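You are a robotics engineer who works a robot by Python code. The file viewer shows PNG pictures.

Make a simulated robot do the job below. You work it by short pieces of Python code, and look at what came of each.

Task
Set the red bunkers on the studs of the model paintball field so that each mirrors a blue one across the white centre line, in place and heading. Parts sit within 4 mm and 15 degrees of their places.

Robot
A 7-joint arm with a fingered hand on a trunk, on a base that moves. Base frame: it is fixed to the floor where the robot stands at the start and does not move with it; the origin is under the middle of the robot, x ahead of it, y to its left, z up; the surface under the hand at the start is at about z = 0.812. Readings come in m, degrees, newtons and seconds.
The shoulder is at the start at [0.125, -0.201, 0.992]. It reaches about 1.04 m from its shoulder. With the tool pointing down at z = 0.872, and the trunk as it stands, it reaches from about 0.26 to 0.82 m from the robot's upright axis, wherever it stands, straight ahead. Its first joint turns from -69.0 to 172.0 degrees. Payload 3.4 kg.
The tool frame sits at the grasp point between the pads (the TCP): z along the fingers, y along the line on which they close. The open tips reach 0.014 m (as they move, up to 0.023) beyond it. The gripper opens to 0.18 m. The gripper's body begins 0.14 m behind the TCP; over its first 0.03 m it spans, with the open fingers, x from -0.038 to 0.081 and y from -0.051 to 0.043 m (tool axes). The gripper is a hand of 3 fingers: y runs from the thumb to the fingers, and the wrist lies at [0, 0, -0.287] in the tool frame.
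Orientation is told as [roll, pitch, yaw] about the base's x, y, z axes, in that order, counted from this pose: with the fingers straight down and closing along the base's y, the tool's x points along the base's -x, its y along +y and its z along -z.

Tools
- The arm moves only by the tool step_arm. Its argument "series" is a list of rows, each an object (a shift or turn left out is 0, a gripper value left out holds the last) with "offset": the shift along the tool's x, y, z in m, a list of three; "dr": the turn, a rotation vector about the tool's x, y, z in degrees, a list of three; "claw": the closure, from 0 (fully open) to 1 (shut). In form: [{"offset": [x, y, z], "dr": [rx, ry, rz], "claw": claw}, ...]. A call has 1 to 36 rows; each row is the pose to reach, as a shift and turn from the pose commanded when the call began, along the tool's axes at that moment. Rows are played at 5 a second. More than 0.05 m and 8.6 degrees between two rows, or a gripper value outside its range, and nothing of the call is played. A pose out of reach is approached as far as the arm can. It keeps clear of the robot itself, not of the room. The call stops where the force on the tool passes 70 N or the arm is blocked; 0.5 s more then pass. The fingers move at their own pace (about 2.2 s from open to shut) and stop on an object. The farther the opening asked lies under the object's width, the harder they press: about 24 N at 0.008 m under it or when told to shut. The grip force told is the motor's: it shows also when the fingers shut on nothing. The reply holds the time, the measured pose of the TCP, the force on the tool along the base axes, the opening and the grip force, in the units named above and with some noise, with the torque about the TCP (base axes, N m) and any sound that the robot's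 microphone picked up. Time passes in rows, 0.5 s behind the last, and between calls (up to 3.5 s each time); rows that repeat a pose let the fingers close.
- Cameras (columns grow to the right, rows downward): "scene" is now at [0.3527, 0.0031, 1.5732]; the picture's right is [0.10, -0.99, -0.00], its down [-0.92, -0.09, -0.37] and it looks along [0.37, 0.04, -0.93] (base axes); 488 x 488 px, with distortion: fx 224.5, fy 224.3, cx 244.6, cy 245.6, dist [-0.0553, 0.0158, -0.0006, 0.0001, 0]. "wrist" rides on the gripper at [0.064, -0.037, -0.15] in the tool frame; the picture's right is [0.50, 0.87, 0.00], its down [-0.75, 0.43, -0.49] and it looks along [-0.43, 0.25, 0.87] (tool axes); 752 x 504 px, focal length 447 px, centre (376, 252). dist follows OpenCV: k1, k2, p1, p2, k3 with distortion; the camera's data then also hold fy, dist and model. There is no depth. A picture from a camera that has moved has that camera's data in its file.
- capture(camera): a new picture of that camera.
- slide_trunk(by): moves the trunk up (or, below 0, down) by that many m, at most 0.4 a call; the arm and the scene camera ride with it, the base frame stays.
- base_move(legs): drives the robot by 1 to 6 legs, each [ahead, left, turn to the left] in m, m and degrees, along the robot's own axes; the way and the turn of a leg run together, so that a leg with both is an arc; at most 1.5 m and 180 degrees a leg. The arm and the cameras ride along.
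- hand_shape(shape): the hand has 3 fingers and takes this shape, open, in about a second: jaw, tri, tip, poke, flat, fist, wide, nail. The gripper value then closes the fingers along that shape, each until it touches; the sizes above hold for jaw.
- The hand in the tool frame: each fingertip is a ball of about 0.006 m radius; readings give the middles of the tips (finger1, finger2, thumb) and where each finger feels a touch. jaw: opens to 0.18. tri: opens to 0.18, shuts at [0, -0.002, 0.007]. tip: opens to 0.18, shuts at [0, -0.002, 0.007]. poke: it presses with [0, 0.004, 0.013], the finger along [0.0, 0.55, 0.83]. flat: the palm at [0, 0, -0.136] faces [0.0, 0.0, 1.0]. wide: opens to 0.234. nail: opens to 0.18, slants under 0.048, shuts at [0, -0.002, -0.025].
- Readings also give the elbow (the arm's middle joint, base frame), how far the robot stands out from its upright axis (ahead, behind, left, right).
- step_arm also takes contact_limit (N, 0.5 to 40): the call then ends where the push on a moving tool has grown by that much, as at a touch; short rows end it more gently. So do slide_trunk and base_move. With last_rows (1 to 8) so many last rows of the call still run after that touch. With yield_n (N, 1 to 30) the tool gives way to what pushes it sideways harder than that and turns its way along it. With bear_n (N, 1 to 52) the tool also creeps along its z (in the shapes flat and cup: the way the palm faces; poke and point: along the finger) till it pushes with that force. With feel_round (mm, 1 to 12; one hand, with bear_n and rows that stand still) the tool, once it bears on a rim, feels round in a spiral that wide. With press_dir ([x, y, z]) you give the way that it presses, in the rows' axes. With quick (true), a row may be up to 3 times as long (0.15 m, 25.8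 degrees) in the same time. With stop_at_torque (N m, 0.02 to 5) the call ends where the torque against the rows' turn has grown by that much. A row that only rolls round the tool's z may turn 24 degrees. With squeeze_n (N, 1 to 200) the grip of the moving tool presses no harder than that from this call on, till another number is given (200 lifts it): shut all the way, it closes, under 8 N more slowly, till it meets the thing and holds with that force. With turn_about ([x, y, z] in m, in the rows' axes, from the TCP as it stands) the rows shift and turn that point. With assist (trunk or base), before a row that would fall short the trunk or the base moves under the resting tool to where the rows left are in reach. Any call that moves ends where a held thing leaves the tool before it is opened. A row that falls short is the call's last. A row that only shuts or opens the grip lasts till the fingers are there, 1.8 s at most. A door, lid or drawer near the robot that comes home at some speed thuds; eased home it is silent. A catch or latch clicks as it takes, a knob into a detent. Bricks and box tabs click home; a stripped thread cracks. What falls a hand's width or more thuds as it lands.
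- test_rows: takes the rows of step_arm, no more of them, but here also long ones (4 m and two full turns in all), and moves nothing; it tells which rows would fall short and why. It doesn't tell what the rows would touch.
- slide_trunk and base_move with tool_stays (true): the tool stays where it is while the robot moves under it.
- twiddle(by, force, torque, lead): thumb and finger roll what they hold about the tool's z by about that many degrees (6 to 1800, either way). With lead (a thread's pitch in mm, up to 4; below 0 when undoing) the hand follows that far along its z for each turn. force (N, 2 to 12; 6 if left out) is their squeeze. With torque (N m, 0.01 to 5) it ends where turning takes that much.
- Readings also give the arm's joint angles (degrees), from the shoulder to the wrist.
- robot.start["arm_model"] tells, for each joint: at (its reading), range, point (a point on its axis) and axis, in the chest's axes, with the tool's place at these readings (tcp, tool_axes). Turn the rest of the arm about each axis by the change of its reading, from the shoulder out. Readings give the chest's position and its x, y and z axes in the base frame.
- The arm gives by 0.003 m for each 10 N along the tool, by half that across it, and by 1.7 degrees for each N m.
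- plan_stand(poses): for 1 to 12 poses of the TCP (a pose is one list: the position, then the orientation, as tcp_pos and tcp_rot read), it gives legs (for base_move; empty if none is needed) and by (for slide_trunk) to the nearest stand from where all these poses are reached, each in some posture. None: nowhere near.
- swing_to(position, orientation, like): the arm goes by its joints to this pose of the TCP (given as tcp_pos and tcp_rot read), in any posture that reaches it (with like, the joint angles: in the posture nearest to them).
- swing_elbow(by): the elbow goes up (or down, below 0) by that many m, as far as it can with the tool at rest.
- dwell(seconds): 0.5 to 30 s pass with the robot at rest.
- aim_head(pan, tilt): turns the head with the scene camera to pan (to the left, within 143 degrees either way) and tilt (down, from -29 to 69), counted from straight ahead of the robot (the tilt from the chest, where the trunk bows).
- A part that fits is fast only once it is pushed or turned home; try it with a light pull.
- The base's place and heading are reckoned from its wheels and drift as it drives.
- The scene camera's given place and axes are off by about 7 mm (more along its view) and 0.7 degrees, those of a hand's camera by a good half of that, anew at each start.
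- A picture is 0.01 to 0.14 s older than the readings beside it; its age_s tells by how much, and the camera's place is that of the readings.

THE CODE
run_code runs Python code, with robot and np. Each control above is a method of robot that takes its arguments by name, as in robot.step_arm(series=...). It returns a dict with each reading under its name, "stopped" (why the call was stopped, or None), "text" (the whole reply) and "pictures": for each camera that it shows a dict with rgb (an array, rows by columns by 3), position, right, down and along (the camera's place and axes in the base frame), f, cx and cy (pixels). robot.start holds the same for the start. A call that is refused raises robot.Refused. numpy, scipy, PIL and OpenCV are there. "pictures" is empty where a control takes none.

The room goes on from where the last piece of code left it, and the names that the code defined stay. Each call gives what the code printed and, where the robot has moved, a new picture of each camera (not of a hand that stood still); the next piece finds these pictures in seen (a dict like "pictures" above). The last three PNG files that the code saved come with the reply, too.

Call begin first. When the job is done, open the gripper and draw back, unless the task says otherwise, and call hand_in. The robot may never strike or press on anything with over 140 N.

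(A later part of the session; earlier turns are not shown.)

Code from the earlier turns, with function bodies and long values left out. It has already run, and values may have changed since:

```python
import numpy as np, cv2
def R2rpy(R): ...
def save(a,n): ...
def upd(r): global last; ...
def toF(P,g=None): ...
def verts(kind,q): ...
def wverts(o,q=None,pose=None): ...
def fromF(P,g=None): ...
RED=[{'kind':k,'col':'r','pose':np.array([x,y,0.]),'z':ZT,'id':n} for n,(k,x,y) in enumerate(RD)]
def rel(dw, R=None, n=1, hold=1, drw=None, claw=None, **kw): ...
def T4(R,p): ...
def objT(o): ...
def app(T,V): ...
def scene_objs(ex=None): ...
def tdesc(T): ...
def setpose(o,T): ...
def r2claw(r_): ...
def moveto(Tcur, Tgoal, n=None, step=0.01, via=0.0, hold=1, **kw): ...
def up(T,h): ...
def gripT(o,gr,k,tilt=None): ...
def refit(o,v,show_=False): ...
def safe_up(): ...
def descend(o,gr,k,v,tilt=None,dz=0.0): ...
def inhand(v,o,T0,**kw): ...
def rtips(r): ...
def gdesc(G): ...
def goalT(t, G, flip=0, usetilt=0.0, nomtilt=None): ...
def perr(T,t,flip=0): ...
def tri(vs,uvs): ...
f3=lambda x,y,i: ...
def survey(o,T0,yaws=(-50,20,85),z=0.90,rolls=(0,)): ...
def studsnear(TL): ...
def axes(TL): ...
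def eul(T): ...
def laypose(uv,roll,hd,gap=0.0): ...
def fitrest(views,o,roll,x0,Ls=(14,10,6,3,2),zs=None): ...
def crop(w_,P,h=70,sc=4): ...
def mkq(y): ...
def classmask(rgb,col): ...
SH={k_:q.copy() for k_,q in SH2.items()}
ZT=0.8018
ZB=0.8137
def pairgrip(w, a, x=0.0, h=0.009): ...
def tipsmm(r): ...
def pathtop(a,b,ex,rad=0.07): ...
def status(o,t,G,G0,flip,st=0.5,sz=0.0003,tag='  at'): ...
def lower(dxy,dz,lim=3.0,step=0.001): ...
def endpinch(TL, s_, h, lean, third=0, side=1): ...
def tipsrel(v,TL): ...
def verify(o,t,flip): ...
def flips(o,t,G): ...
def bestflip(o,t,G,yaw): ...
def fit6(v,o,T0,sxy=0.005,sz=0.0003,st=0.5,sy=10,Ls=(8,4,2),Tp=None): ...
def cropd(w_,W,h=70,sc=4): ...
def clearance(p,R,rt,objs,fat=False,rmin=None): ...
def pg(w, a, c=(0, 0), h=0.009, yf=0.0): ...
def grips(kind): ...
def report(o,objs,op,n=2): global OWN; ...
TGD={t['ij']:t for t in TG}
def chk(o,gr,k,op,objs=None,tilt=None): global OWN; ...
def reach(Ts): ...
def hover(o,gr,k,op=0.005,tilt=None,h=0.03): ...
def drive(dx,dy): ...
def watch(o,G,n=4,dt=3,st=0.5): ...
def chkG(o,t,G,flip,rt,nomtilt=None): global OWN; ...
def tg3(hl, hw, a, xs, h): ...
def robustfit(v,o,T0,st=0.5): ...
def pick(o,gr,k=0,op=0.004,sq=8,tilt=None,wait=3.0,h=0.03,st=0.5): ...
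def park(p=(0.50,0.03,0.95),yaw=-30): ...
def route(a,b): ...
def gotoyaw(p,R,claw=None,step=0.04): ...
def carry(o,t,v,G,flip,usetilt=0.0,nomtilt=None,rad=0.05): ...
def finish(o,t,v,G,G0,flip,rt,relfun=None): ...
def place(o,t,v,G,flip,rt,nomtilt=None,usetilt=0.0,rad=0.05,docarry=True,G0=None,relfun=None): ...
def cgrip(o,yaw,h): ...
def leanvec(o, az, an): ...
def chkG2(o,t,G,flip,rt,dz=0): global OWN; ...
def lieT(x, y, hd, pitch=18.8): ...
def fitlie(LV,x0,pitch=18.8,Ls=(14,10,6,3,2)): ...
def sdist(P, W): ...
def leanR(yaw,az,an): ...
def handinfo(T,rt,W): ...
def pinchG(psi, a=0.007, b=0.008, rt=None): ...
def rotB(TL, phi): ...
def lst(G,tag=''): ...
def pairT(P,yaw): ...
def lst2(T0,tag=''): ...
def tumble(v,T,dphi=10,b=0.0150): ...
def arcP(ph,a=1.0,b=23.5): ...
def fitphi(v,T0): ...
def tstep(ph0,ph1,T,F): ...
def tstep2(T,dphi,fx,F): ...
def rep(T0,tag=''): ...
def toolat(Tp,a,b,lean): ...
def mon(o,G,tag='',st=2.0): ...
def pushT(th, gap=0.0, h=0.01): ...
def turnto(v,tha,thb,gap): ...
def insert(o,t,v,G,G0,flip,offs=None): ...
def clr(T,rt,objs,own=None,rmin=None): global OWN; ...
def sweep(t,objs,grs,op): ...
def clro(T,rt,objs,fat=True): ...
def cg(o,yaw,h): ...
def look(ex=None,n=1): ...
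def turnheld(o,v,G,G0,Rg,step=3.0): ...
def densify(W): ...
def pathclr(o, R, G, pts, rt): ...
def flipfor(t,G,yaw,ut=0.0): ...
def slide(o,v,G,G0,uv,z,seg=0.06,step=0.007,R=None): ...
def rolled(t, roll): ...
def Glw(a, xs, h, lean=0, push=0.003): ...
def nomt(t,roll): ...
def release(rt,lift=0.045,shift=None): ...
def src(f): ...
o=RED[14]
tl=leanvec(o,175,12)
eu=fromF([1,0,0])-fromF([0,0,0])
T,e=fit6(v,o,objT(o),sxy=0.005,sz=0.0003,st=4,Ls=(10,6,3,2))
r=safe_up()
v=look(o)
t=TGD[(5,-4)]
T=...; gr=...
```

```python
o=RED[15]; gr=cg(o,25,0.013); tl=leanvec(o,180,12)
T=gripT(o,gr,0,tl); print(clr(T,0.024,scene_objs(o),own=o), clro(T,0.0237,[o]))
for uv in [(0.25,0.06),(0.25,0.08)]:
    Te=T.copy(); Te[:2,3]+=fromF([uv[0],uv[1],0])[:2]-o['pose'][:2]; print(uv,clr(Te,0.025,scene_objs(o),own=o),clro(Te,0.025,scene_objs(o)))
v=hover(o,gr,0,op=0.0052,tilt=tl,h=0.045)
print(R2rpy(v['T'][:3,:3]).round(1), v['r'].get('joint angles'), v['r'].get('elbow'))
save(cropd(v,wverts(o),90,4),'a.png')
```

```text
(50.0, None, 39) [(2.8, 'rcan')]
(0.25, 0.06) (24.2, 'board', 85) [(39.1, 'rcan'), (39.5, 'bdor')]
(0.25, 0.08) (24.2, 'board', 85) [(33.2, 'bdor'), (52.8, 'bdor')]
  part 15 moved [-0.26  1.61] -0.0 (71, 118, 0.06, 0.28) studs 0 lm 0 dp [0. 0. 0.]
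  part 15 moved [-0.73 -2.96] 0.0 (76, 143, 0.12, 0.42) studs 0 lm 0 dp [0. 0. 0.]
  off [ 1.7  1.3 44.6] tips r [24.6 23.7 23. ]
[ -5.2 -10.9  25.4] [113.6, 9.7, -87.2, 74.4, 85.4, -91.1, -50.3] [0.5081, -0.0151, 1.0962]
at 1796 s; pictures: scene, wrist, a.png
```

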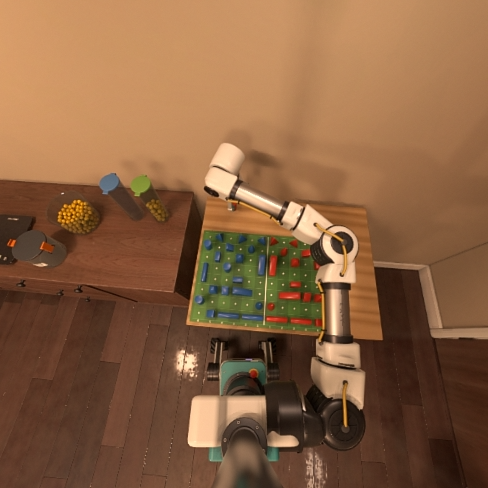

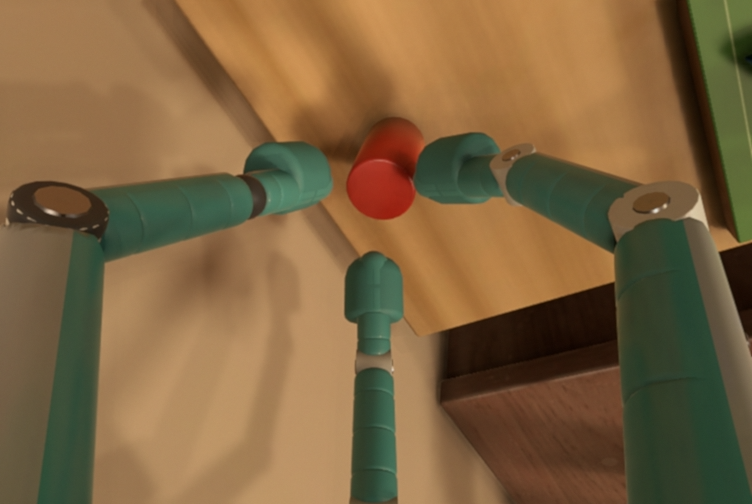

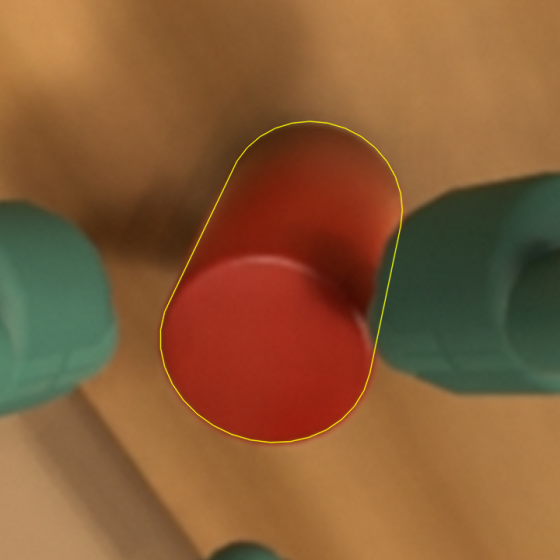

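```python
r=upd(robot.step_arm(series=[{'claw':r2claw(0.026)}]*3))
r=moveto(v['T'],up(gripT(o,gr,0,tl),0.040),via=0.002); v=look(o); refit(o,v); off=v['T'][:3,3]-gripT(o,gr,0,tl)[:3,3]; print((off*1000).round(1),tipsmm(v['r']))
assert np.hypot(*off[:2])<0.0025
v,r=descend(o,gr,0,v,tl); refit(o,v); print((toF(np.r_[o['pose'][:2],0])*1000).round(1),((v['T'][:3,3]-gripT(o,gr,0,tl)[:3,3])*1000).round(1))
save(cropd(v,wverts(o),90,4),'a.png')
```

```text
part 15 moved [0.96 2.49] -0.0 (88, 144, 0.12, 0.81) studs 0 lm 0 dp [0. 0. 0.]
[-0.7 -0.7 41.7] [[22.6, 12.8, 8.2], [-22.0, 13.2, 7.0], [-0.6, -26.3, 6.7]]
  down: stop None off [ 2.  -0.8 -1.2] None
  part 15 moved [ 0.56 -0.65] -0.0 (110, 184, 0.32, 0.77) studs 0 lm 0 dp [0. 0. 0.]
[296.9 153.7   0. ] [ 1.4 -0.1 -1.2]
at 1802 s; pictures: scene, wrist, a.png
```

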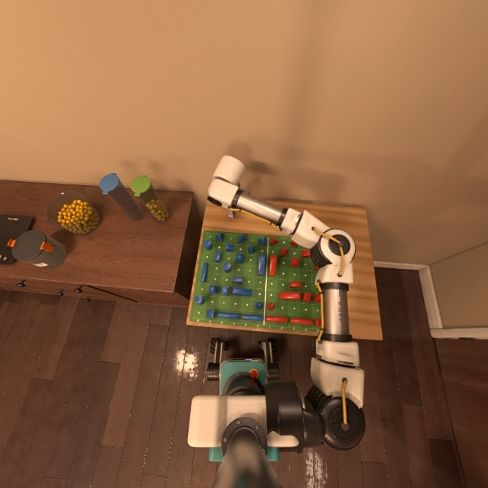

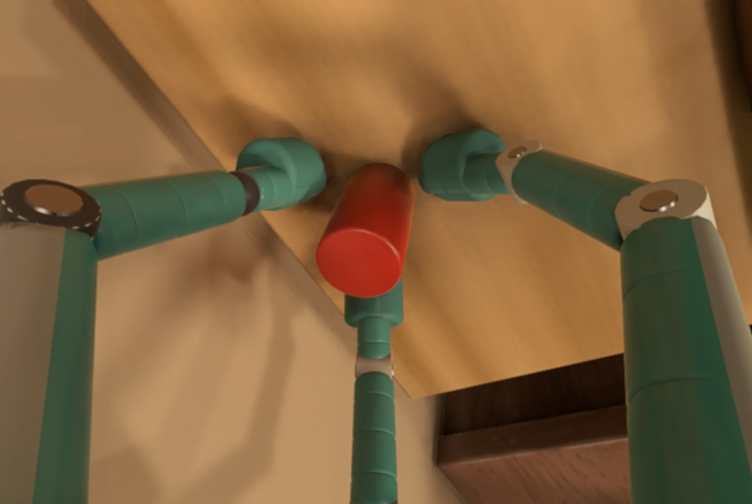

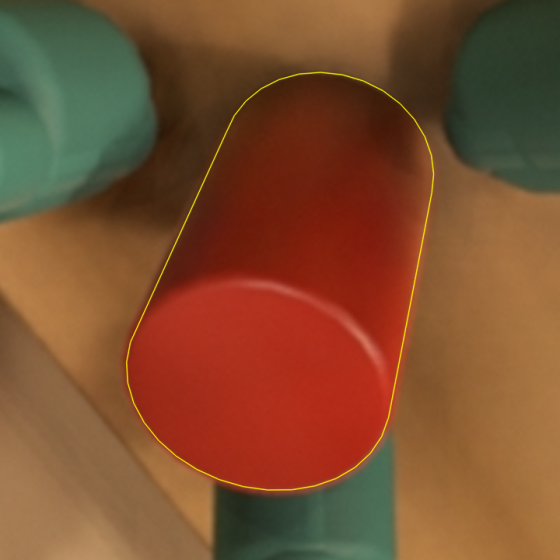

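```python
r=rel([-0.001,0,0.001],n=1)
r=upd(robot.step_arm(series=[{'claw':r2claw(0.0208)}]*4,squeeze_n=4)); print(tipsmm(r),r.get('touch'),r['finger_force'])
def cagedrag(o,uv,step=0.0025):
    d=np.r_[fromF([uv[0],uv[1],0])[:2]-o['pose'][:2],0]; n=int(np.ceil(np.linalg.norm(d)/step)); assert n<=35
    r=rel(d,n=n); o['pose'][:2]+=d[:2]
    v=look(o); T,e=fit6(v,o,objT(o),sxy=0.005,sz=0.0003,st=4,Ls=(10,6,3,2)); print(r['stopped'],tdesc(T),e,(toF(T[:3,3])*1000).round(1),'tool z',round(v['T'][2,3],4)); setpose(o,T)
    assert T[2,2]>np.cos(np.radians(5)); return v,T
v,T=cagedrag(o,(0.275,0.135)); v,T=cagedrag(o,(0.252,0.065))
save(cropd(v,app(T,verts('can',SH['can'])),90,4),'a.png')
```

```text
[[17.9, 10.3, 7.9], [-17.6, 9.8, 6.7], [-0.1, -21.2, 7.3]] None 0.1
None [788.6 242.8 802. ] tilt 1.2 hd -167.8 (109, 182, 0.24, 0.78) [275.2 134.3 802. ] tool z 0.8208
None [758.4 177.8 802. ] tilt 0.7 hd -167.8 (119, 181, 0.22, 1.04) [250.6  67.  802. ] tool z 0.8222
at 1814 s; pictures: scene, wrist, a.png
```

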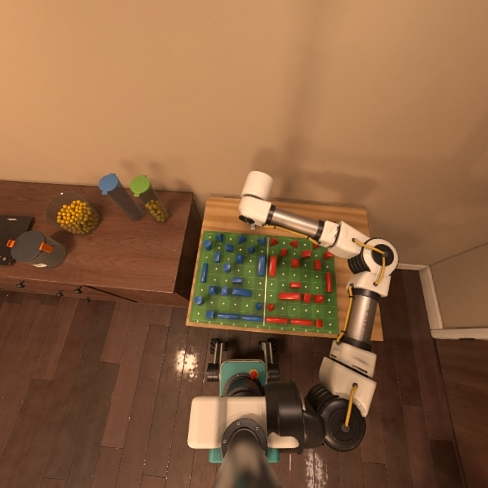

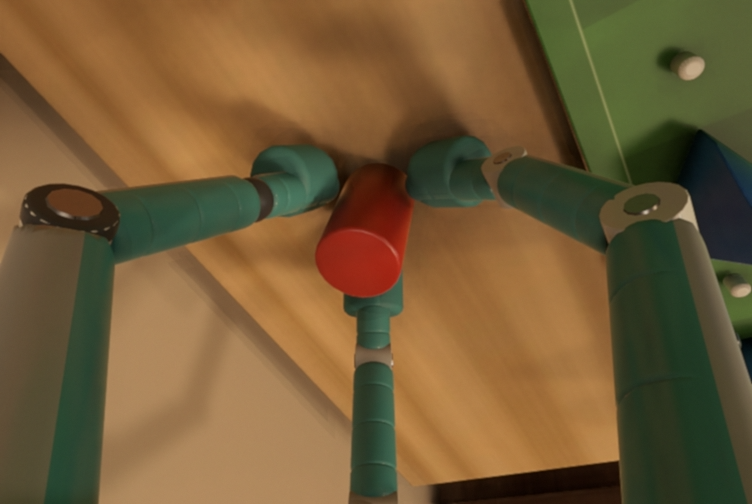

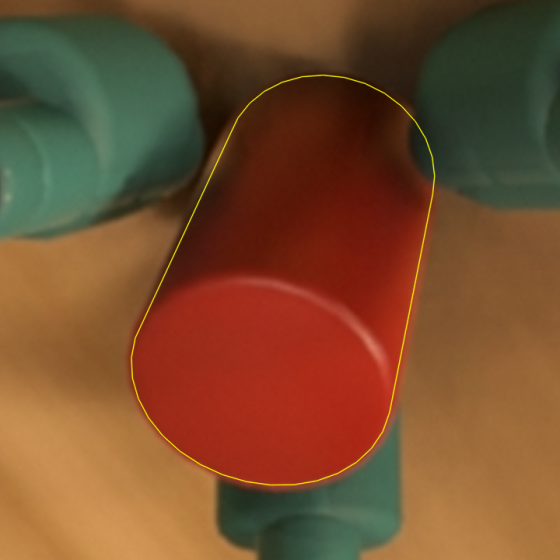

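```python
r=upd(robot.step_arm(series=[{'claw':r2claw(0.026)}]*3)); print(tipsmm(r),r.get('touch'))
assert not r.get('touch')
r=rel([0,0,0.06],n=7); r=safe_up(); v=look(o); refit(o,v)
r=park(p=(0.60,0.08,0.94),yaw=-50); drive(-0.025,0)
```

```text
[[22.1, 12.5, 6.7], [-23.1, 12.7, 6.6], [0.4, -25.8, 7.1]] None
  part 15 moved [-1.04 -1.48] 0.0 (72, 110, 0.16, 0.27) studs 0 lm 1 dp [-0.4 -0.8 -0. ]
drive None [0.0053, 0.2161, 0.0]
reloc 13 0.11 [ 0.4 -1.   0.1  1.6  1.6  1.5] TD [ 1.7 -1.7  0. ] 0.37
at 1824 s; pictures: scene, wrist
```

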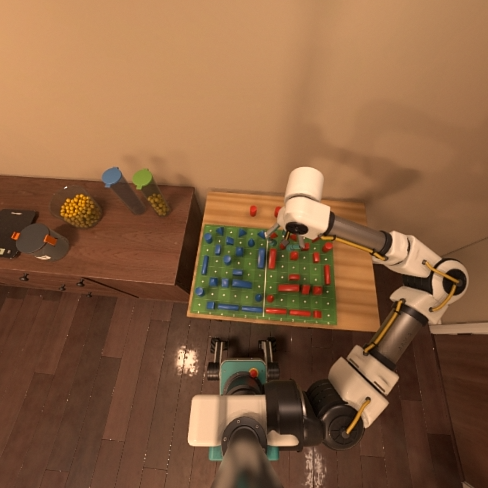

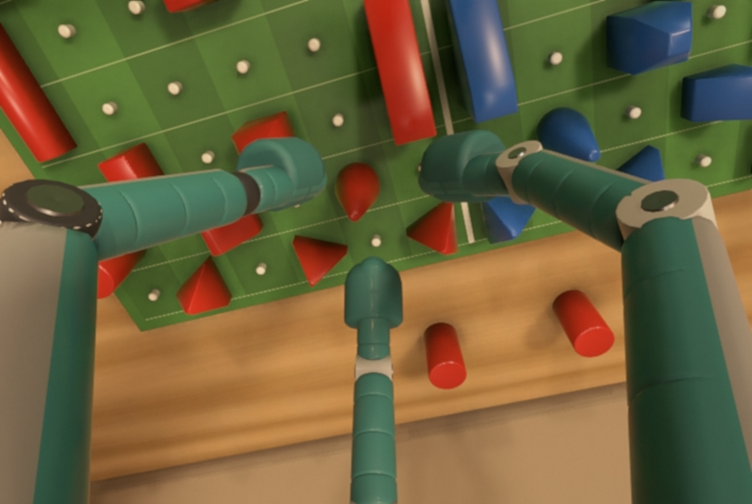

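```python
o=RED[14]; t=TGD[(5,-4)]; gr=cg(o,-50,0.027)
print(clr(gripT(o,gr,0),0.024,scene_objs(o),own=o))
v,G,ok=pick(o,gr,0,op=0.005,sq=5); G0=G.copy(); v,GF,e=mon(o,G0,st=1.0); FF=v['r']['finger_force']
```

```text
(44.8, 'rcan15', 36)
  part 14 moved [ 0.07 -0.04] 0.0 (70, 102, 0.09, 0.3) studs 0 lm 2 dp [-1.8  0.8  0.3]
  part 14 moved [0.44 1.69] 0.0 (84, 132, 0.07, -0.0) studs 0 lm 1 dp [-0.4  1.7 -2.6]
  off [ 2.  -0.6 28.8] tips r [23.  23.4 23. ]
  down: stop None off [ 0.5 -0.  -0. ] None
  part 14 moved [ 0.25 -0.06] 0.0 (94, 156, 0.14, 0.28) studs 0 lm 1 dp [-0.2  0.4 -2. ]
  shut [[15.9, 9.9, 6.7], [-15.7, 10.1, 6.7], [0.6, -16.7, 6.2]] 4.8 [True, True, True]
  lower: stopped in row 5: the force on the tool changed by as much as was asked; the commanded pose now lies on the row's line, as far along as the tool got [-0.2, 0.0, 1.7] []
  grip [ -0.3   1.  -33.7] tilt 0.4 hd -133.2 (87, 156, 0.14, 0.32) [-0.12, -0.14, 1.64] dp [-0.   2.3 -2.1]
  hold [ -0.2   0.8 -33.7] tilt 1.0 hd -133.2 (86, 156, 0.21, 0.18) [[15.9, 9.9, 6.7], [-16.2, 11.1, 7.4], [-0.1, -16.3, 6.9]] 4.8
  hold [  0.3   0.7 -33.7] tilt 1.2 hd -133.2 (90, 155, 0.17, 0.1) [[15.9, 9.9, 6.7], [-15.4, 10.4, 7.1], [0.1, -16.5, 6.7]] 5.4
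  drift 0.58 NOT STEADY
 [  0.1   0.5 -33.3] tilt 1.3 hd -133.2 (87, 156, 0.15, 0.09) 5.0 tips [[3.9, -17.6, 27.0], [-17.9, 4.9, 25.9], [12.3, 12.0, 26.5]] touch [[2.4, -13.5, 28.0], [-14.2, 4.4, 26.5], [8.5, 9.0, 26.9]]
at 1843 s; pictures: scene, wrist, a.png
```

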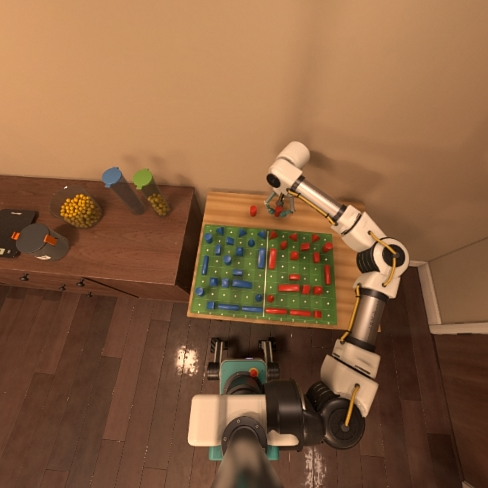

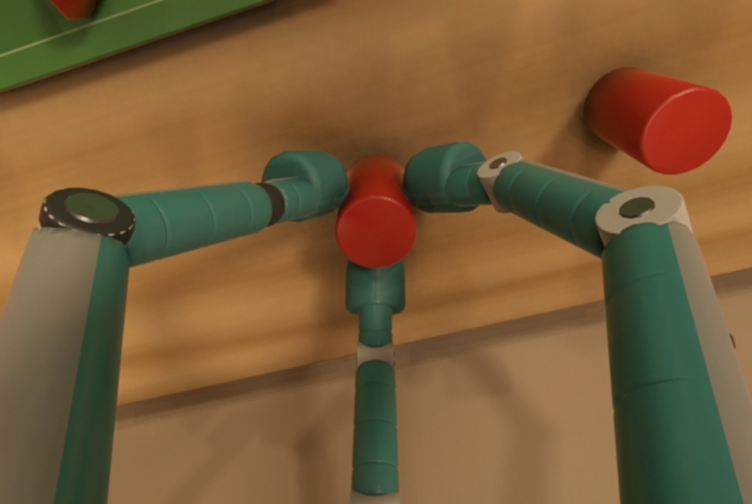

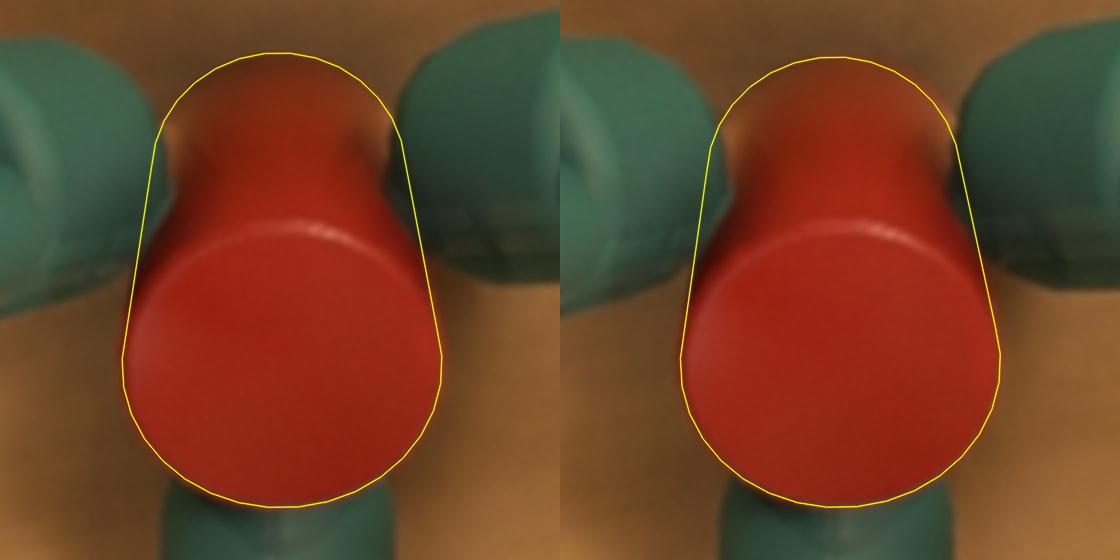

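```python
for i in range(2):
    upd(robot.dwell(seconds=3)); v,G_,e=mon(o,G0,st=1.0)
f_=flipfor(t,G,-50); Rg=goalT(t,G,f_)[:3,:3]; print(f_,R2rpy(Rg))
pts=[(0.253,-0.039,ZT+0.006),(0.235,-0.147,ZT+0.008),(0.225,-0.147,ZB+0.040),(0.021,-0.147,ZB+0.040),(0.021,-0.147,ZB+0.012)]
print(pathclr(o,Rg,G,pts,0.0185))
print(reach([T4(Rg,fromF(p)-Rg@G[:3,3]) for p in pts]))
```

```text
[  0.3   0.6 -33.3] tilt 1.4 hd -133.2 (87, 155, 0.16, 0.09) 4.6 tips [[4.0, -17.6, 27.1], [-17.8, 4.9, 25.9], [12.4, 12.0, 26.6]] touch [[2.4, -14.0, 27.0], [-14.7, 5.0, 26.2], [9.0, 8.7, 26.1]]
 [ -0.2   0.5 -33.6] tilt 1.2 hd -133.2 (88, 156, 0.18, 0.08) 3.7 tips [[4.5, -17.8, 26.6], [-18.2, 5.0, 26.2], [12.0, 12.2, 26.8]] touch [[3.8, -13.5, 25.8], [-14.0, 4.2, 26.5], [10.0, 10.1, 26.9]]
-178.34997304785617 [ 1.90038142e-11  5.40694296e-11 -5.00000000e+01]
[((41.2, 'rdor'), 39), ((41.2, 'rdor'), 57), ((10.7, 'part-rsw'), 67), ((17.1, 'rbrick'), 271)]
every row is in reach
at 1850 s; pictures: scene, wrist
```

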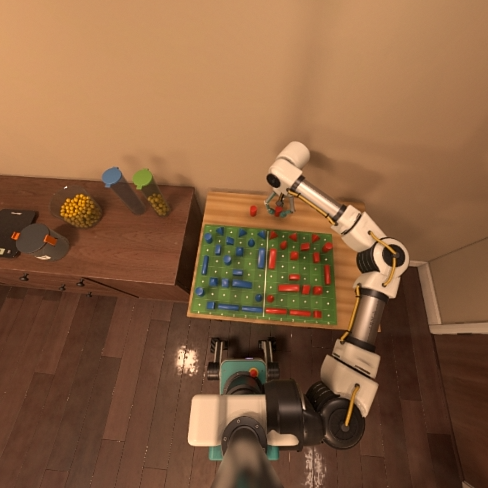

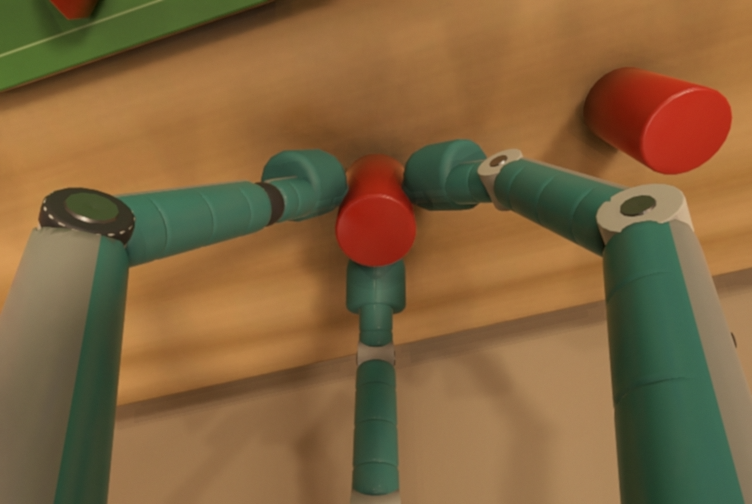

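```python
v,G,e=mon(o,G0,st=0.5)
for p in pts[1:4]:
    v,G=slide(o,v,G,G0,p[:2],p[2],seg=0.06,step=0.007)
print(v['r'].get('joint angles'))
```

```text
[ -0.1   0.5 -33.4] tilt 1.2 hd -133.2 (88, 156, 0.19, 0.09) 4.1 tips [[3.1, -18.1, 26.6], [-18.0, 5.0, 26.1], [12.2, 12.1, 26.6]] touch [[2.8, -13.4, 27.2], [-14.1, 4.8, 25.8], [9.4, 7.8, 26.6]]
   [243. -96.   6.] [ -1.   -0.  -36.8] tilt 1.5 hd -133.2 (83, 152, 0.18, -0.38) 3.2
Traceback (most recent call last):
  File "code213", line 3, in <module>
    v,G=slide(o,v,G,G0,p[:2],p[2],seg=0.06,step=0.007)
        ~~~~~^^^^^^^^^^^^^^^^^^^^^^^^^^^^^^^^^^^^^^^^^
  File "code163", line 9, in slide
    assert e is not None and np.linalg.norm(G1[:3,3]-GF[:3,3])<0.0028 and v['r']['finger_force']>0.55*FF,'grip changed'
           ^^^^^^^^^^^^^^^^^^^^^^^^^^^^^^^^^^^^^^^^^^^^^^^^^^^^^^^^^^^^^^^^^^^^^^^^^^^^^^^^^^^^^^^^^^^^^
AssertionError: grip changed
at 1853 s; pictures: scene, wrist
```

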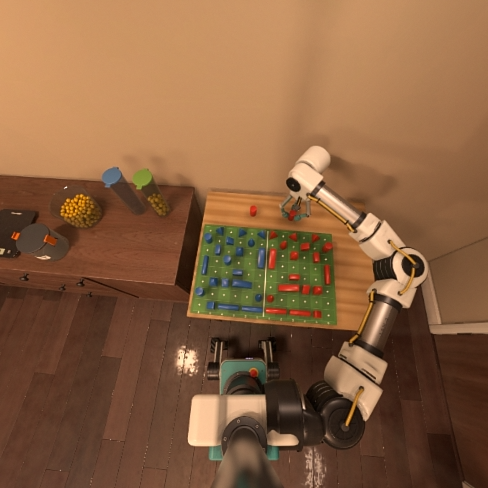

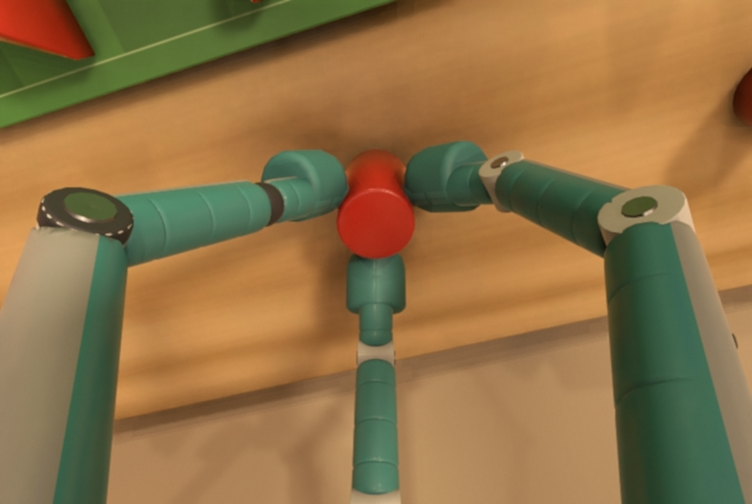

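```python
v=look(o); Gs=G0.copy(); Gs[2,3]+=0.004
for i in range(2):
    v,Gs,e=mon(o,Gs,st=1.5); print((toF((v['T']@Gs)[:3,3])*1000-[0,0,ZT*1000]).round(1), tipsmm(v['r']), v['r'].get('mean force')); upd(robot.dwell(seconds=1.5))
save(cropd(v,app(v['T']@Gs,verts('can',SH['can'])),70,4),'a.png'); print(v['r']['text'])
```

```text
[ -0.4   0.5 -38.4] tilt 1.3 hd -133.2 (88, 150, 0.15, -0.03) 3.1 tips [[2.6, -17.8, 31.5], [-18.6, 5.2, 30.9], [11.6, 12.4, 31.7]] touch [[1.7, -13.1, 31.1], [-14.5, 4.3, 31.8], [8.5, 9.8, 31.1]]
[243.9 -95.9   4.1] [[15.9, 10.8, 7.2], [-15.4, 10.4, 7.1], [0.1, -16.5, 6.7]] [-0.36, 0.23, -0.02]
 [ -0.4   0.6 -38.5] tilt 1.3 hd -133.2 (92, 150, 0.14, -0.02) 3.2 tips [[2.7, -17.8, 31.7], [-18.5, 5.2, 31.1], [11.7, 12.4, 31.9]] touch [[1.4, -13.1, 31.6], [-14.6, 4.2, 30.6], [9.1, 10.6, 31.7]]
[244.  -95.8   4. ] [[15.9, 10.8, 7.2], [-15.4, 10.4, 7.1], [0.1, -16.5, 6.7]] [-0.22, -0.19, 0.0]
time: 1856.4
tcp_pos: [0.736, 0.0124, 0.8443]
tcp_rot: [0.1, 0.1, -50.4]
force: [0.6, -0.1, 0.3]
mean force: [-0.22, -0.19, 0.0]
moment: [-0.03, -0.02, 0.04]
finger_gap: 0.0247
finger_force: 3.2
shape: tip
fingertips: [[0.0159, 0.0108, 0.0072], [-0.0154, 0.0104, 0.0071], [0.0001, -0.0165, 0.0067]]
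touch: [[0.0116, 0.0085, 0.0072], [-0.012, 0.0083, 0.0076], [-0.0004, -0.0134, 0.0069]]
joint angles: [113.1, 36.8, -88.2, 86.2, 95.4, -96.7, 10.0]
elbow: [0.4242, -0.1881, 1.0902]
trunk travel left (down, up): [-0.155, 0.387]
robot x, y, heading: [0.0052, 0.2161, 0.0]
stands out: [0.799, 0.285, 0.268, 0.484]
chest position: [0.0899, 0.215, 1.0484]
chest axes: [[0.9632, -0.003, -0.2688], [0.0042, 1.0, 0.004], [0.2688, -0.005, 0.9632]]
head pan, tilt: [-0.1, 68.0]
at 1858 s; pictures: scene, wrist, a.png
```

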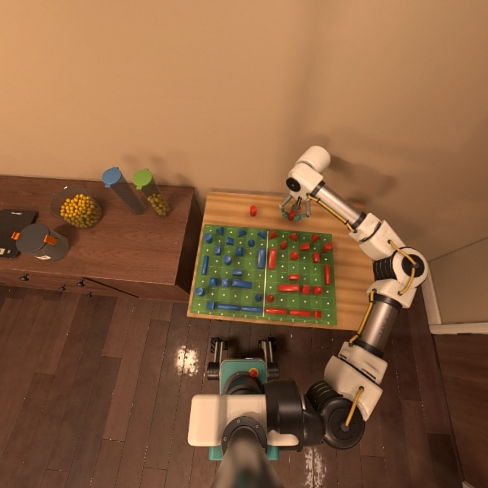

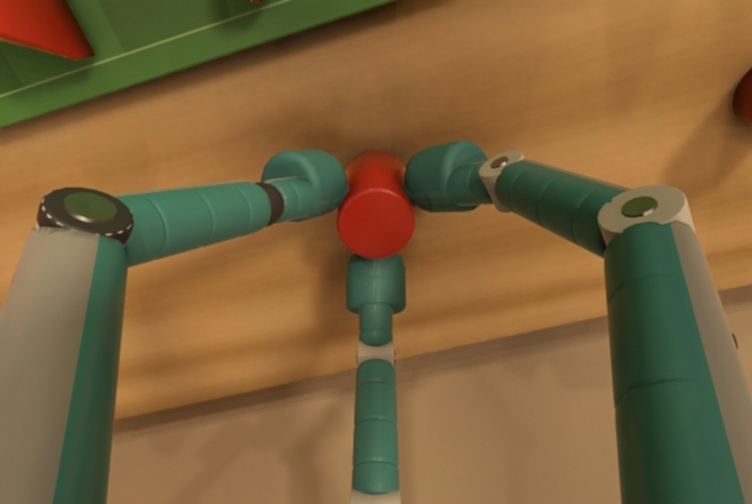

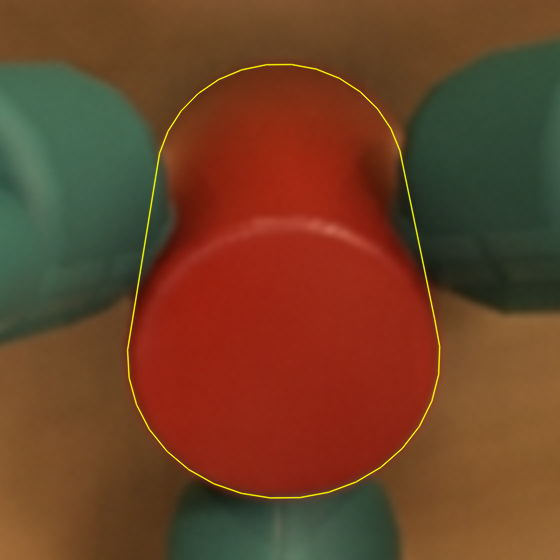

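```python
r=lower([0,0],0.008,lim=2,step=0.0007)
v,Gs,e=mon(o,Gs,st=1.5); T=v['T']@Gs; print((toF(T[:3,3])*1000-[0,0,ZT*1000]).round(1))
r=upd(robot.step_arm(series=[{'claw':r2claw(0.0235)}]*3)); print(tipsmm(r),r.get('touch'))
o['held']=False; o['z']=ZT; setpose(o,T); v=look(o); refit(o,v)
def regrip(o,gr,v,sq,wait=3.0):
    Tg=gripT(o,gr,0); r=moveto(v['T'],Tg,step=0.004,via=0.001,contact_limit=4); v=look(o); refit(o,v); Tg=gripT(o,gr,0); print('  off',((v['T'][:3,3]-Tg[:3,3])*1000).round(1))
    if np.abs(v['T'][:3,3]-Tg[:3,3]).max()>0.0009: r=moveto(v['T'],Tg,via=0.001)
    r=upd(robot.step_arm(series=[{'claw':1.0}]*6,squeeze_n=sq)); r=upd(robot.dwell(seconds=1.5)); print('  shut',tipsmm(r),r['finger_force'],[a is not None for a in r.get('touch',[])])
    r=lower([0,0],0.0035,lim=2,step=0.0007)
    v=look(o); T,e=robustfit(v,o,objT(o),0.5); G0=np.linalg.inv(v['T'])@T; print('  grip',gdesc(G0),e,v['r']['mean force'])
    r=rel([0,0,0.005],n=2); o['held']=True
    for i in range(3):
        upd(robot.dwell(seconds=wait if i else 1.0)); v,G,e=mon(o,G0,st=1.0)
    return v,G,G0
gr=cg(o,-50,0.025); v,G,G0=regrip(o,gr,v,9)
```

```text
lower: stopped in row 6: the force on the tool changed by as much as was asked; the commanded pose now lies on the row's line, as far along as the tool got [-0.8, 0.6, 2.6] []
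 [ -0.2   0.1 -38.4] tilt 1.2 hd -133.2 (91, 151, 0.13, 0.04) 4.6 tips [[3.9, -17.8, 31.6], [-18.7, 4.7, 30.9], [11.5, 11.9, 31.7]] touch [[2.0, -12.8, 31.3], [-13.9, 4.4, 31.1], [9.0, 9.8, 32.0]]
[241.7 -96.    3.1]
[[20.0, 11.2, 6.9], [-20.1, 11.0, 7.0], [-0.2, -22.7, 7.2]] None
  part 14 moved [ 2.2  -1.62] 0.0 (105, 150, 0.16, 0.65) studs 0 lm 0 dp [0. 0. 0.]
  part 14 moved [0.73 0.34] 0.0 (108, 159, 0.23, 0.73) studs 0 lm 0 dp [0. 0. 0.]
  off [-0.4 -0.2 -0.2]
  shut [[15.2, 8.8, 6.3], [-14.1, 8.2, 7.5], [1.0, -17.3, 6.3]] 8.9 [True, True, True]
  lower: stopped in row 5: the force on the tool changed by as much as was asked; the commanded pose now lies on the row's line, as far along as the tool got [0.7, -0.1, 1.4] []
  grip [ -0.6   0.8 -29.6] tilt 0.3 hd -133.3 (100, 161, 0.21, 0.39) [-0.51, -0.58, 1.75]
 [ -0.7   0.6 -28.7] tilt 0.8 hd -133.3 (99, 161, 0.15, 0.19) 9.2 tips [[3.6, -16.1, 22.5], [-16.0, 5.6, 21.0], [12.9, 12.1, 22.6]] touch [[4.0, -13.0, 22.8], [-14.0, 5.3, 21.6], [9.5, 9.4, 22.7]]
 [ -0.7   0.7 -28.8] tilt 0.9 hd -133.3 (98, 160, 0.17, 0.19) 8.9 tips [[3.7, -16.1, 22.5], [-15.9, 5.6, 21.0], [13.0, 12.1, 22.7]] touch [[3.6, -13.1, 22.6], [-13.9, 5.1, 22.1], [9.1, 9.7, 23.3]]
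 [ -1.   -0.2 -28.8] tilt 1.0 hd -133.3 (94, 160, 0.17, 0.2) 9.1 tips [[3.5, -16.5, 22.4], [-16.8, 5.1, 21.1], [12.1, 12.1, 22.7]] touch [[2.9, -13.6, 22.2], [-15.1, 4.4, 21.8], [8.7, 9.7, 21.7]]
at 1879 s; pictures: scene, wrist
```

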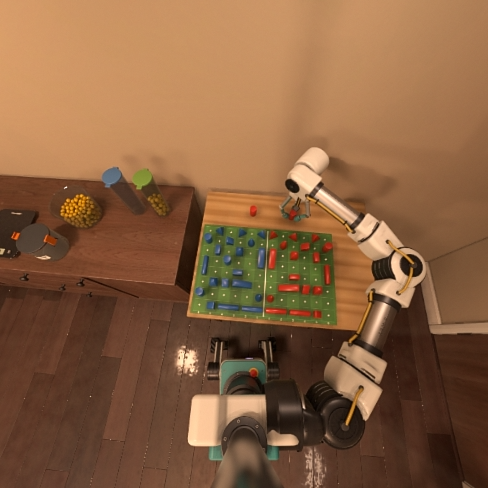

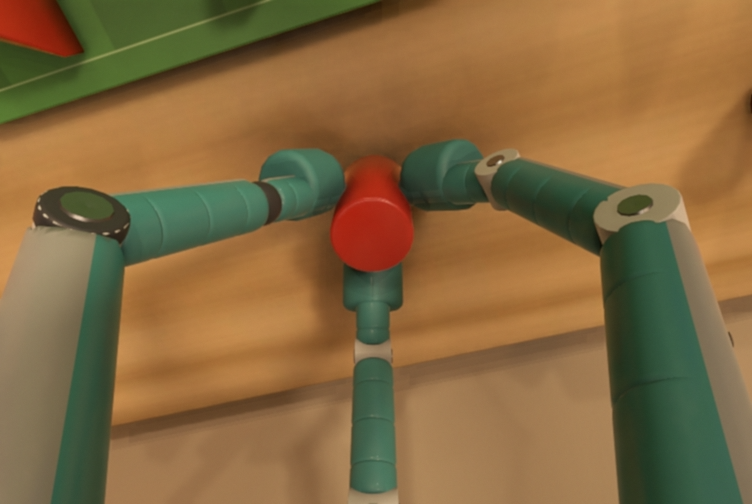

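```python
Gs=G.copy()
for i in range(3):
    T,Gs,e=inhand(v,o,v['T']@Gs,sxy=0.002,sz=0.004,st=1.0,Ls=(4,2)); print(gdesc(Gs),e)
GF=Gs.copy(); G0=Gs.copy(); G=Gs.copy(); FF=9.0
f_=flipfor(t,G,-50); Tt=goalT(t,G,f_); Rg=Tt[:3,:3]; print(clr(Tt,0.0245,scene_objs(o),own=t),clro(Tt,0.0245,scene_objs(o)))
v,G=slide(o,v,G,G0,(0.235,-0.147),ZT+0.008,seg=0.03,step=0.005)
upd(robot.dwell(seconds=2)); v,G_,e=mon(o,G0,st=1.0)
```

```text
[ -0.7   0.1 -28.4] tilt 1.8 hd -133.3 (95, 159, 0.16, 0.07)
[ -0.6   0.2 -28.2] tilt 2.2 hd -133.3 (96, 159, 0.14, 0.04)
[ -0.6   0.3 -28. ] tilt 2.4 hd -133.3 (96, 159, 0.15, 0.03)
(7.3, 'stud', 267) [(12.5, 'rbrick'), (13.4, 'rbrick')]
   [ 239. -125.    6.] [ -0.4   0.7 -28.1] tilt 2.7 hd -133.3 (104, 159, 0.14, -0.01) 9.1
   [ 236. -148.    9.] [ -0.8   0.5 -28.1] tilt 2.2 hd -133.3 (97, 160, 0.14, -0.01) 9.1
 [ -0.8   0.6 -28.2] tilt 2.5 hd -133.3 (93, 159, 0.13, -0.01) 9.0 tips [[3.9, -16.8, 22.5], [-18.0, 5.5, 22.3], [12.3, 12.5, 22.4]] touch [[3.1, -13.0, 22.0], [-14.7, 4.6, 21.8], [9.1, 10.6, 21.4]]
at 1885 s; pictures: scene, wrist
```

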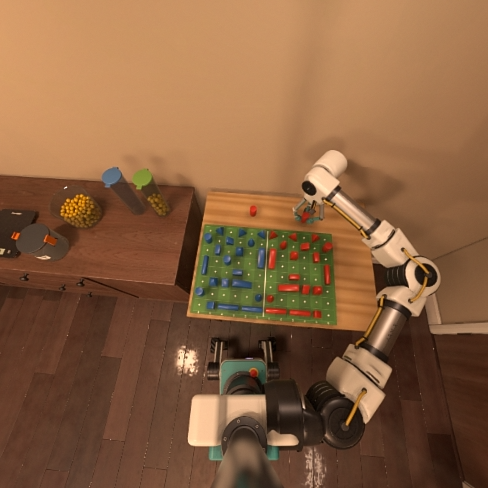

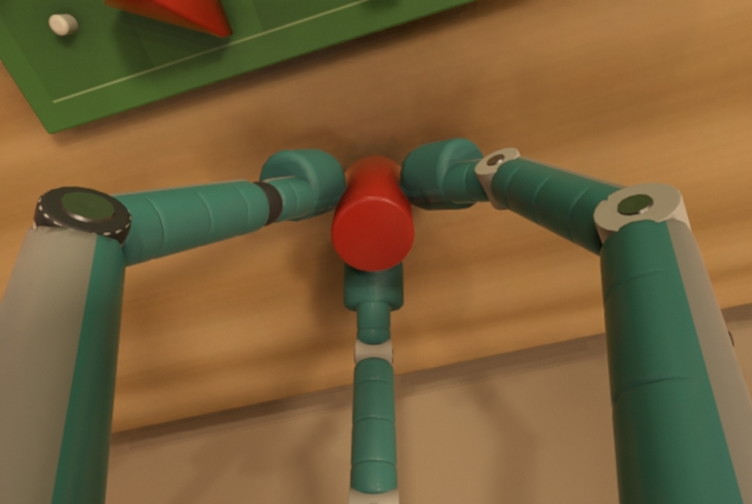

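```python
T,G0,e=inhand(v,o,v['T']@T4(Gs[:3,:3],[0,0,0])@np.eye(4) if False else v['T']@G0,sxy=0.002,sz=0.0005,st=0.5); G=G0.copy(); GF=G0.copy()
print(pathclr(o,Rg,G,pts[1:],0.0185))
for p in pts[2:4]:
    v,G=slide(o,v,G,G0,p[:2],p[2],seg=0.045,step=0.006)
print(v['r'].get('joint angles'))
```

```text
[((39.8, 'rdor'), 57), ((10.1, 'part-rsw'), 67), ((15.8, 'rbrick'), 271)]
   [ 224. -147.   54.] [ -0.7   1.  -27.7] tilt 2.4 hd -133.3 (109, 160, 0.21, 0.04) 9.5
   [ 177. -147.   53.] [ -1.5  -0.2 -27.5] tilt 0.9 hd -133.2 (116, 162, 0.24, 0.08) 9.3
   [ 132. -147.   52.] [ -1.7  -0.5 -26.9] tilt 0.8 hd -133.2 (111, 163, 0.22, 0.14) 9.4
   [  87. -148.   54.] [ -1.7  -0.3 -26.8] tilt 0.9 hd -133.3 (94, 163, 0.16, 0.15) 9.2
   [  42. -147.   54.] [ -1.7  -0.2 -26.4] tilt 1.4 hd -133.2 (68, 162, 0.12, 0.23) 8.8
   [  21. -146.   53.] [ -1.3  -0.1 -26.6] tilt 1.5 hd -133.3 (90, 162, 0.17, 0.18) 9.0
[120.3, 62.1, -82.5, 131.3, 108.4, -101.0, 31.5]
at 1900 s; pictures: scene, wrist
```

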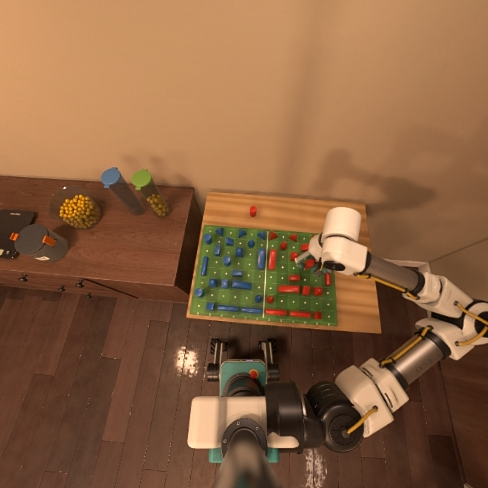

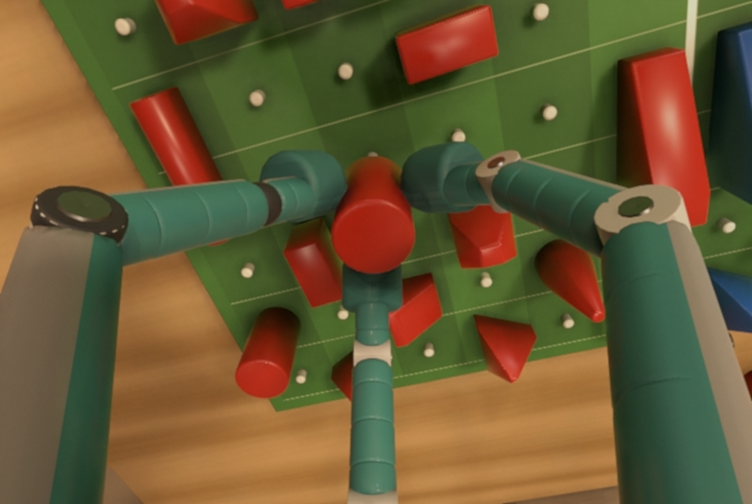

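```python
v=look(o,3); Gs=G.copy()
for i in range(3):
    T,Gs,e=inhand(v,o,v['T']@Gs,sxy=0.002,sz=0.003,st=0.7,Ls=(4,2)); print(gdesc(Gs),e)
G0=Gs.copy(); G=Gs.copy(); GF=Gs.copy()
f_=flipfor(t,G,-50); Tt=goalT(t,G,f_); print(clr(Tt,0.0245,scene_objs(o),own=t),clro(Tt,0.0245,scene_objs(o)))
ok,v,G=place(o,t,v,G,f_,0.0235,usetilt=0.0,docarry=False,G0=G0); print(ok)
```

```text
[ -1.4  -0.1 -26.5] tilt 1.5 hd -133.3 (93, 162, 0.12, 0.12)
[ -1.5  -0.2 -26.2] tilt 1.4 hd -133.3 (93, 163, 0.13, 0.02)
[ -1.5  -0.2 -26.1] tilt 1.4 hd -133.3 (93, 163, 0.12, 0.01)
(5.5, 'stud', 266) [(12.2, 'rbrick'), (14.1, 'rbrick')]
  align [-0.92  1.18 13.69] -0.1 | [ -1.9  -0.4 -26.2] tilt 1.6 hd -133.3 (92, 161, 0.16, -0.15) studs 11 9.2
  align [ 0.05 -0.71 11.63] -0.1 | [ -1.4  -0.1 -26.2] tilt 1.5 hd -133.3 (97, 163, 0.13, -0.1) studs 10 8.9
  lower: None [-0.4, 0.1, -1.1] []
  at [-0.44  0.24  9.19] -0.1 | [ -1.5  -0.2 -26.1] tilt 1.3 hd -133.3 (102, 163, 0.12, -0.06) F [-0.61, -0.44, 0.23] 9.0
  lower: stopped in row 7: the force on the tool changed by as much as was asked; the commanded pose now lies on the row's line, as far along as the tool got [0.5, 0.3, 1.2] []
  at [-0.69  0.37  4.12] -0.1 | [ -1.7  -0.2 -26.2] tilt 1.5 hd -133.3 (89, 163, 0.11, -0.04) F [-0.56, 0.03, 0.87] 8.7
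  lower: stopped in row 4: the force on the tool changed by as much as was asked; the commanded pose now lies on the row's line, as far along as the tool got [-0.3, 0.5, 1.4] []
  at [-0.3  -0.51  4.24] -0.0 | [ -1.7  -0.3 -26.2] tilt 1.4 hd -133.3 (92, 163, 0.14, -0.0) F [-0.78, 0.67, 1.58] 8.9
  not home?
False
at 1911 s; pictures: scene, wrist, b.png
```

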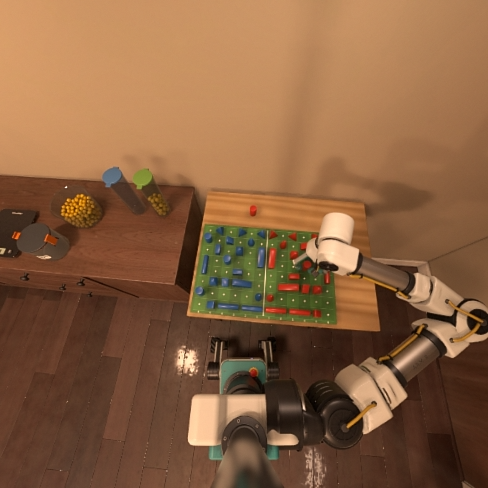

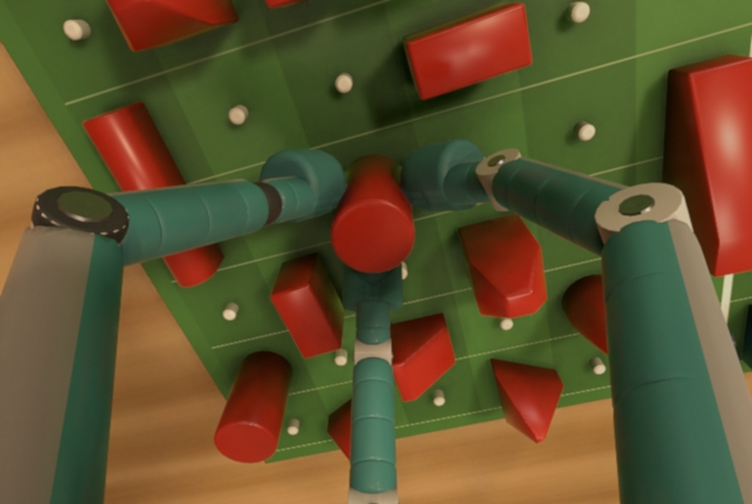

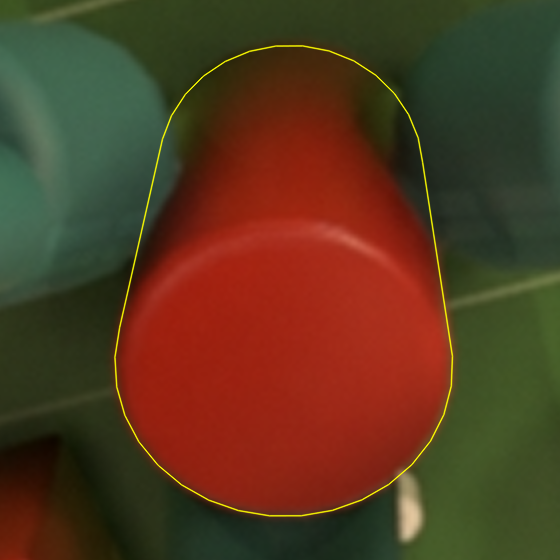

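```python
v0=look(o,3); print(v0['r']['text'])
r=upd(robot.step_arm(series=[{'claw':r2claw(0.0212)}]*4)); print(tipsmm(r),r.get('touch'),r['finger_force'])
v=look(o,3); Gs=G.copy()
for i in range(3):
    T,Gs,e=inhand(v,o,v['T']@Gs,sxy=0.002,sz=0.003,st=1.5,Ls=(7,4,2)); print(gdesc(Gs),e,perr(T,t,f_)[0].round(2))
V=verts('can',SH['can']); save(np.hstack([cropd(v0,app(v0['T']@G,V),70,4),cropd(v,app(v['T']@G,V),70,4)]),'a.png')
```

```text
time: 1911.3
tcp_pos: [0.5137, -0.0201, 0.8448]
tcp_rot: [-0.3, 0.5, -50.5]
force: [-2.9, 1.8, 1.0]
mean force: [-2.3, 1.02, 1.69]
moment: [0.01, 0.04, 0.0]
finger_gap: 0.026
finger_force: 9.3
shape: tip
fingertips: [[0.0153, 0.0093, 0.0056], [-0.0152, 0.0077, 0.0073], [-0.0003, -0.0184, 0.0074]]
touch: [[0.0133, 0.0073, 0.0066], [-0.0115, 0.0064, 0.0062], [-0.0003, -0.0142, 0.0068]]
joint angles: [115.3, 63.3, -84.8, 132.3, 103.3, -97.5, 30.3]
elbow: [0.2982, -0.3129, 1.0801]
trunk travel left (down, up): [-0.156, 0.387]
robot x, y, heading: [0.0052, 0.2161, 0.0]
stands out: [0.577, 0.286, 0.268, 0.604]
chest position: [0.0876, 0.2146, 1.0492]
chest axes: [[0.964, -0.0029, -0.266], [0.0042, 1.0, 0.0044], [0.266, -0.0053, 0.964]]
head pan, tilt: [-0.1, 68.0]
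[[18.1, 10.4, 7.8], [-17.4, 9.0, 6.8], [-0.3, -20.0, 7.0]] [[0.0129, 0.0066, 0.0067], None, None] 0.0
[ -2.4  -0.2 -25.8] tilt 1.5 hd -133.3 (100, 164, 0.1, 0.05) [-0.13 -0.23  4.19]
[ -2.5  -0.2 -25.8] tilt 1.5 hd -133.3 (98, 164, 0.09, 0.01) [-0.18 -0.11  4.23]
[ -2.6  -0.1 -25.8] tilt 1.6 hd -133.3 (98, 164, 0.1, -0.0) [-0.16 -0.06  4.2 ]
at 1913 s; pictures: scene, wrist, a.png
```

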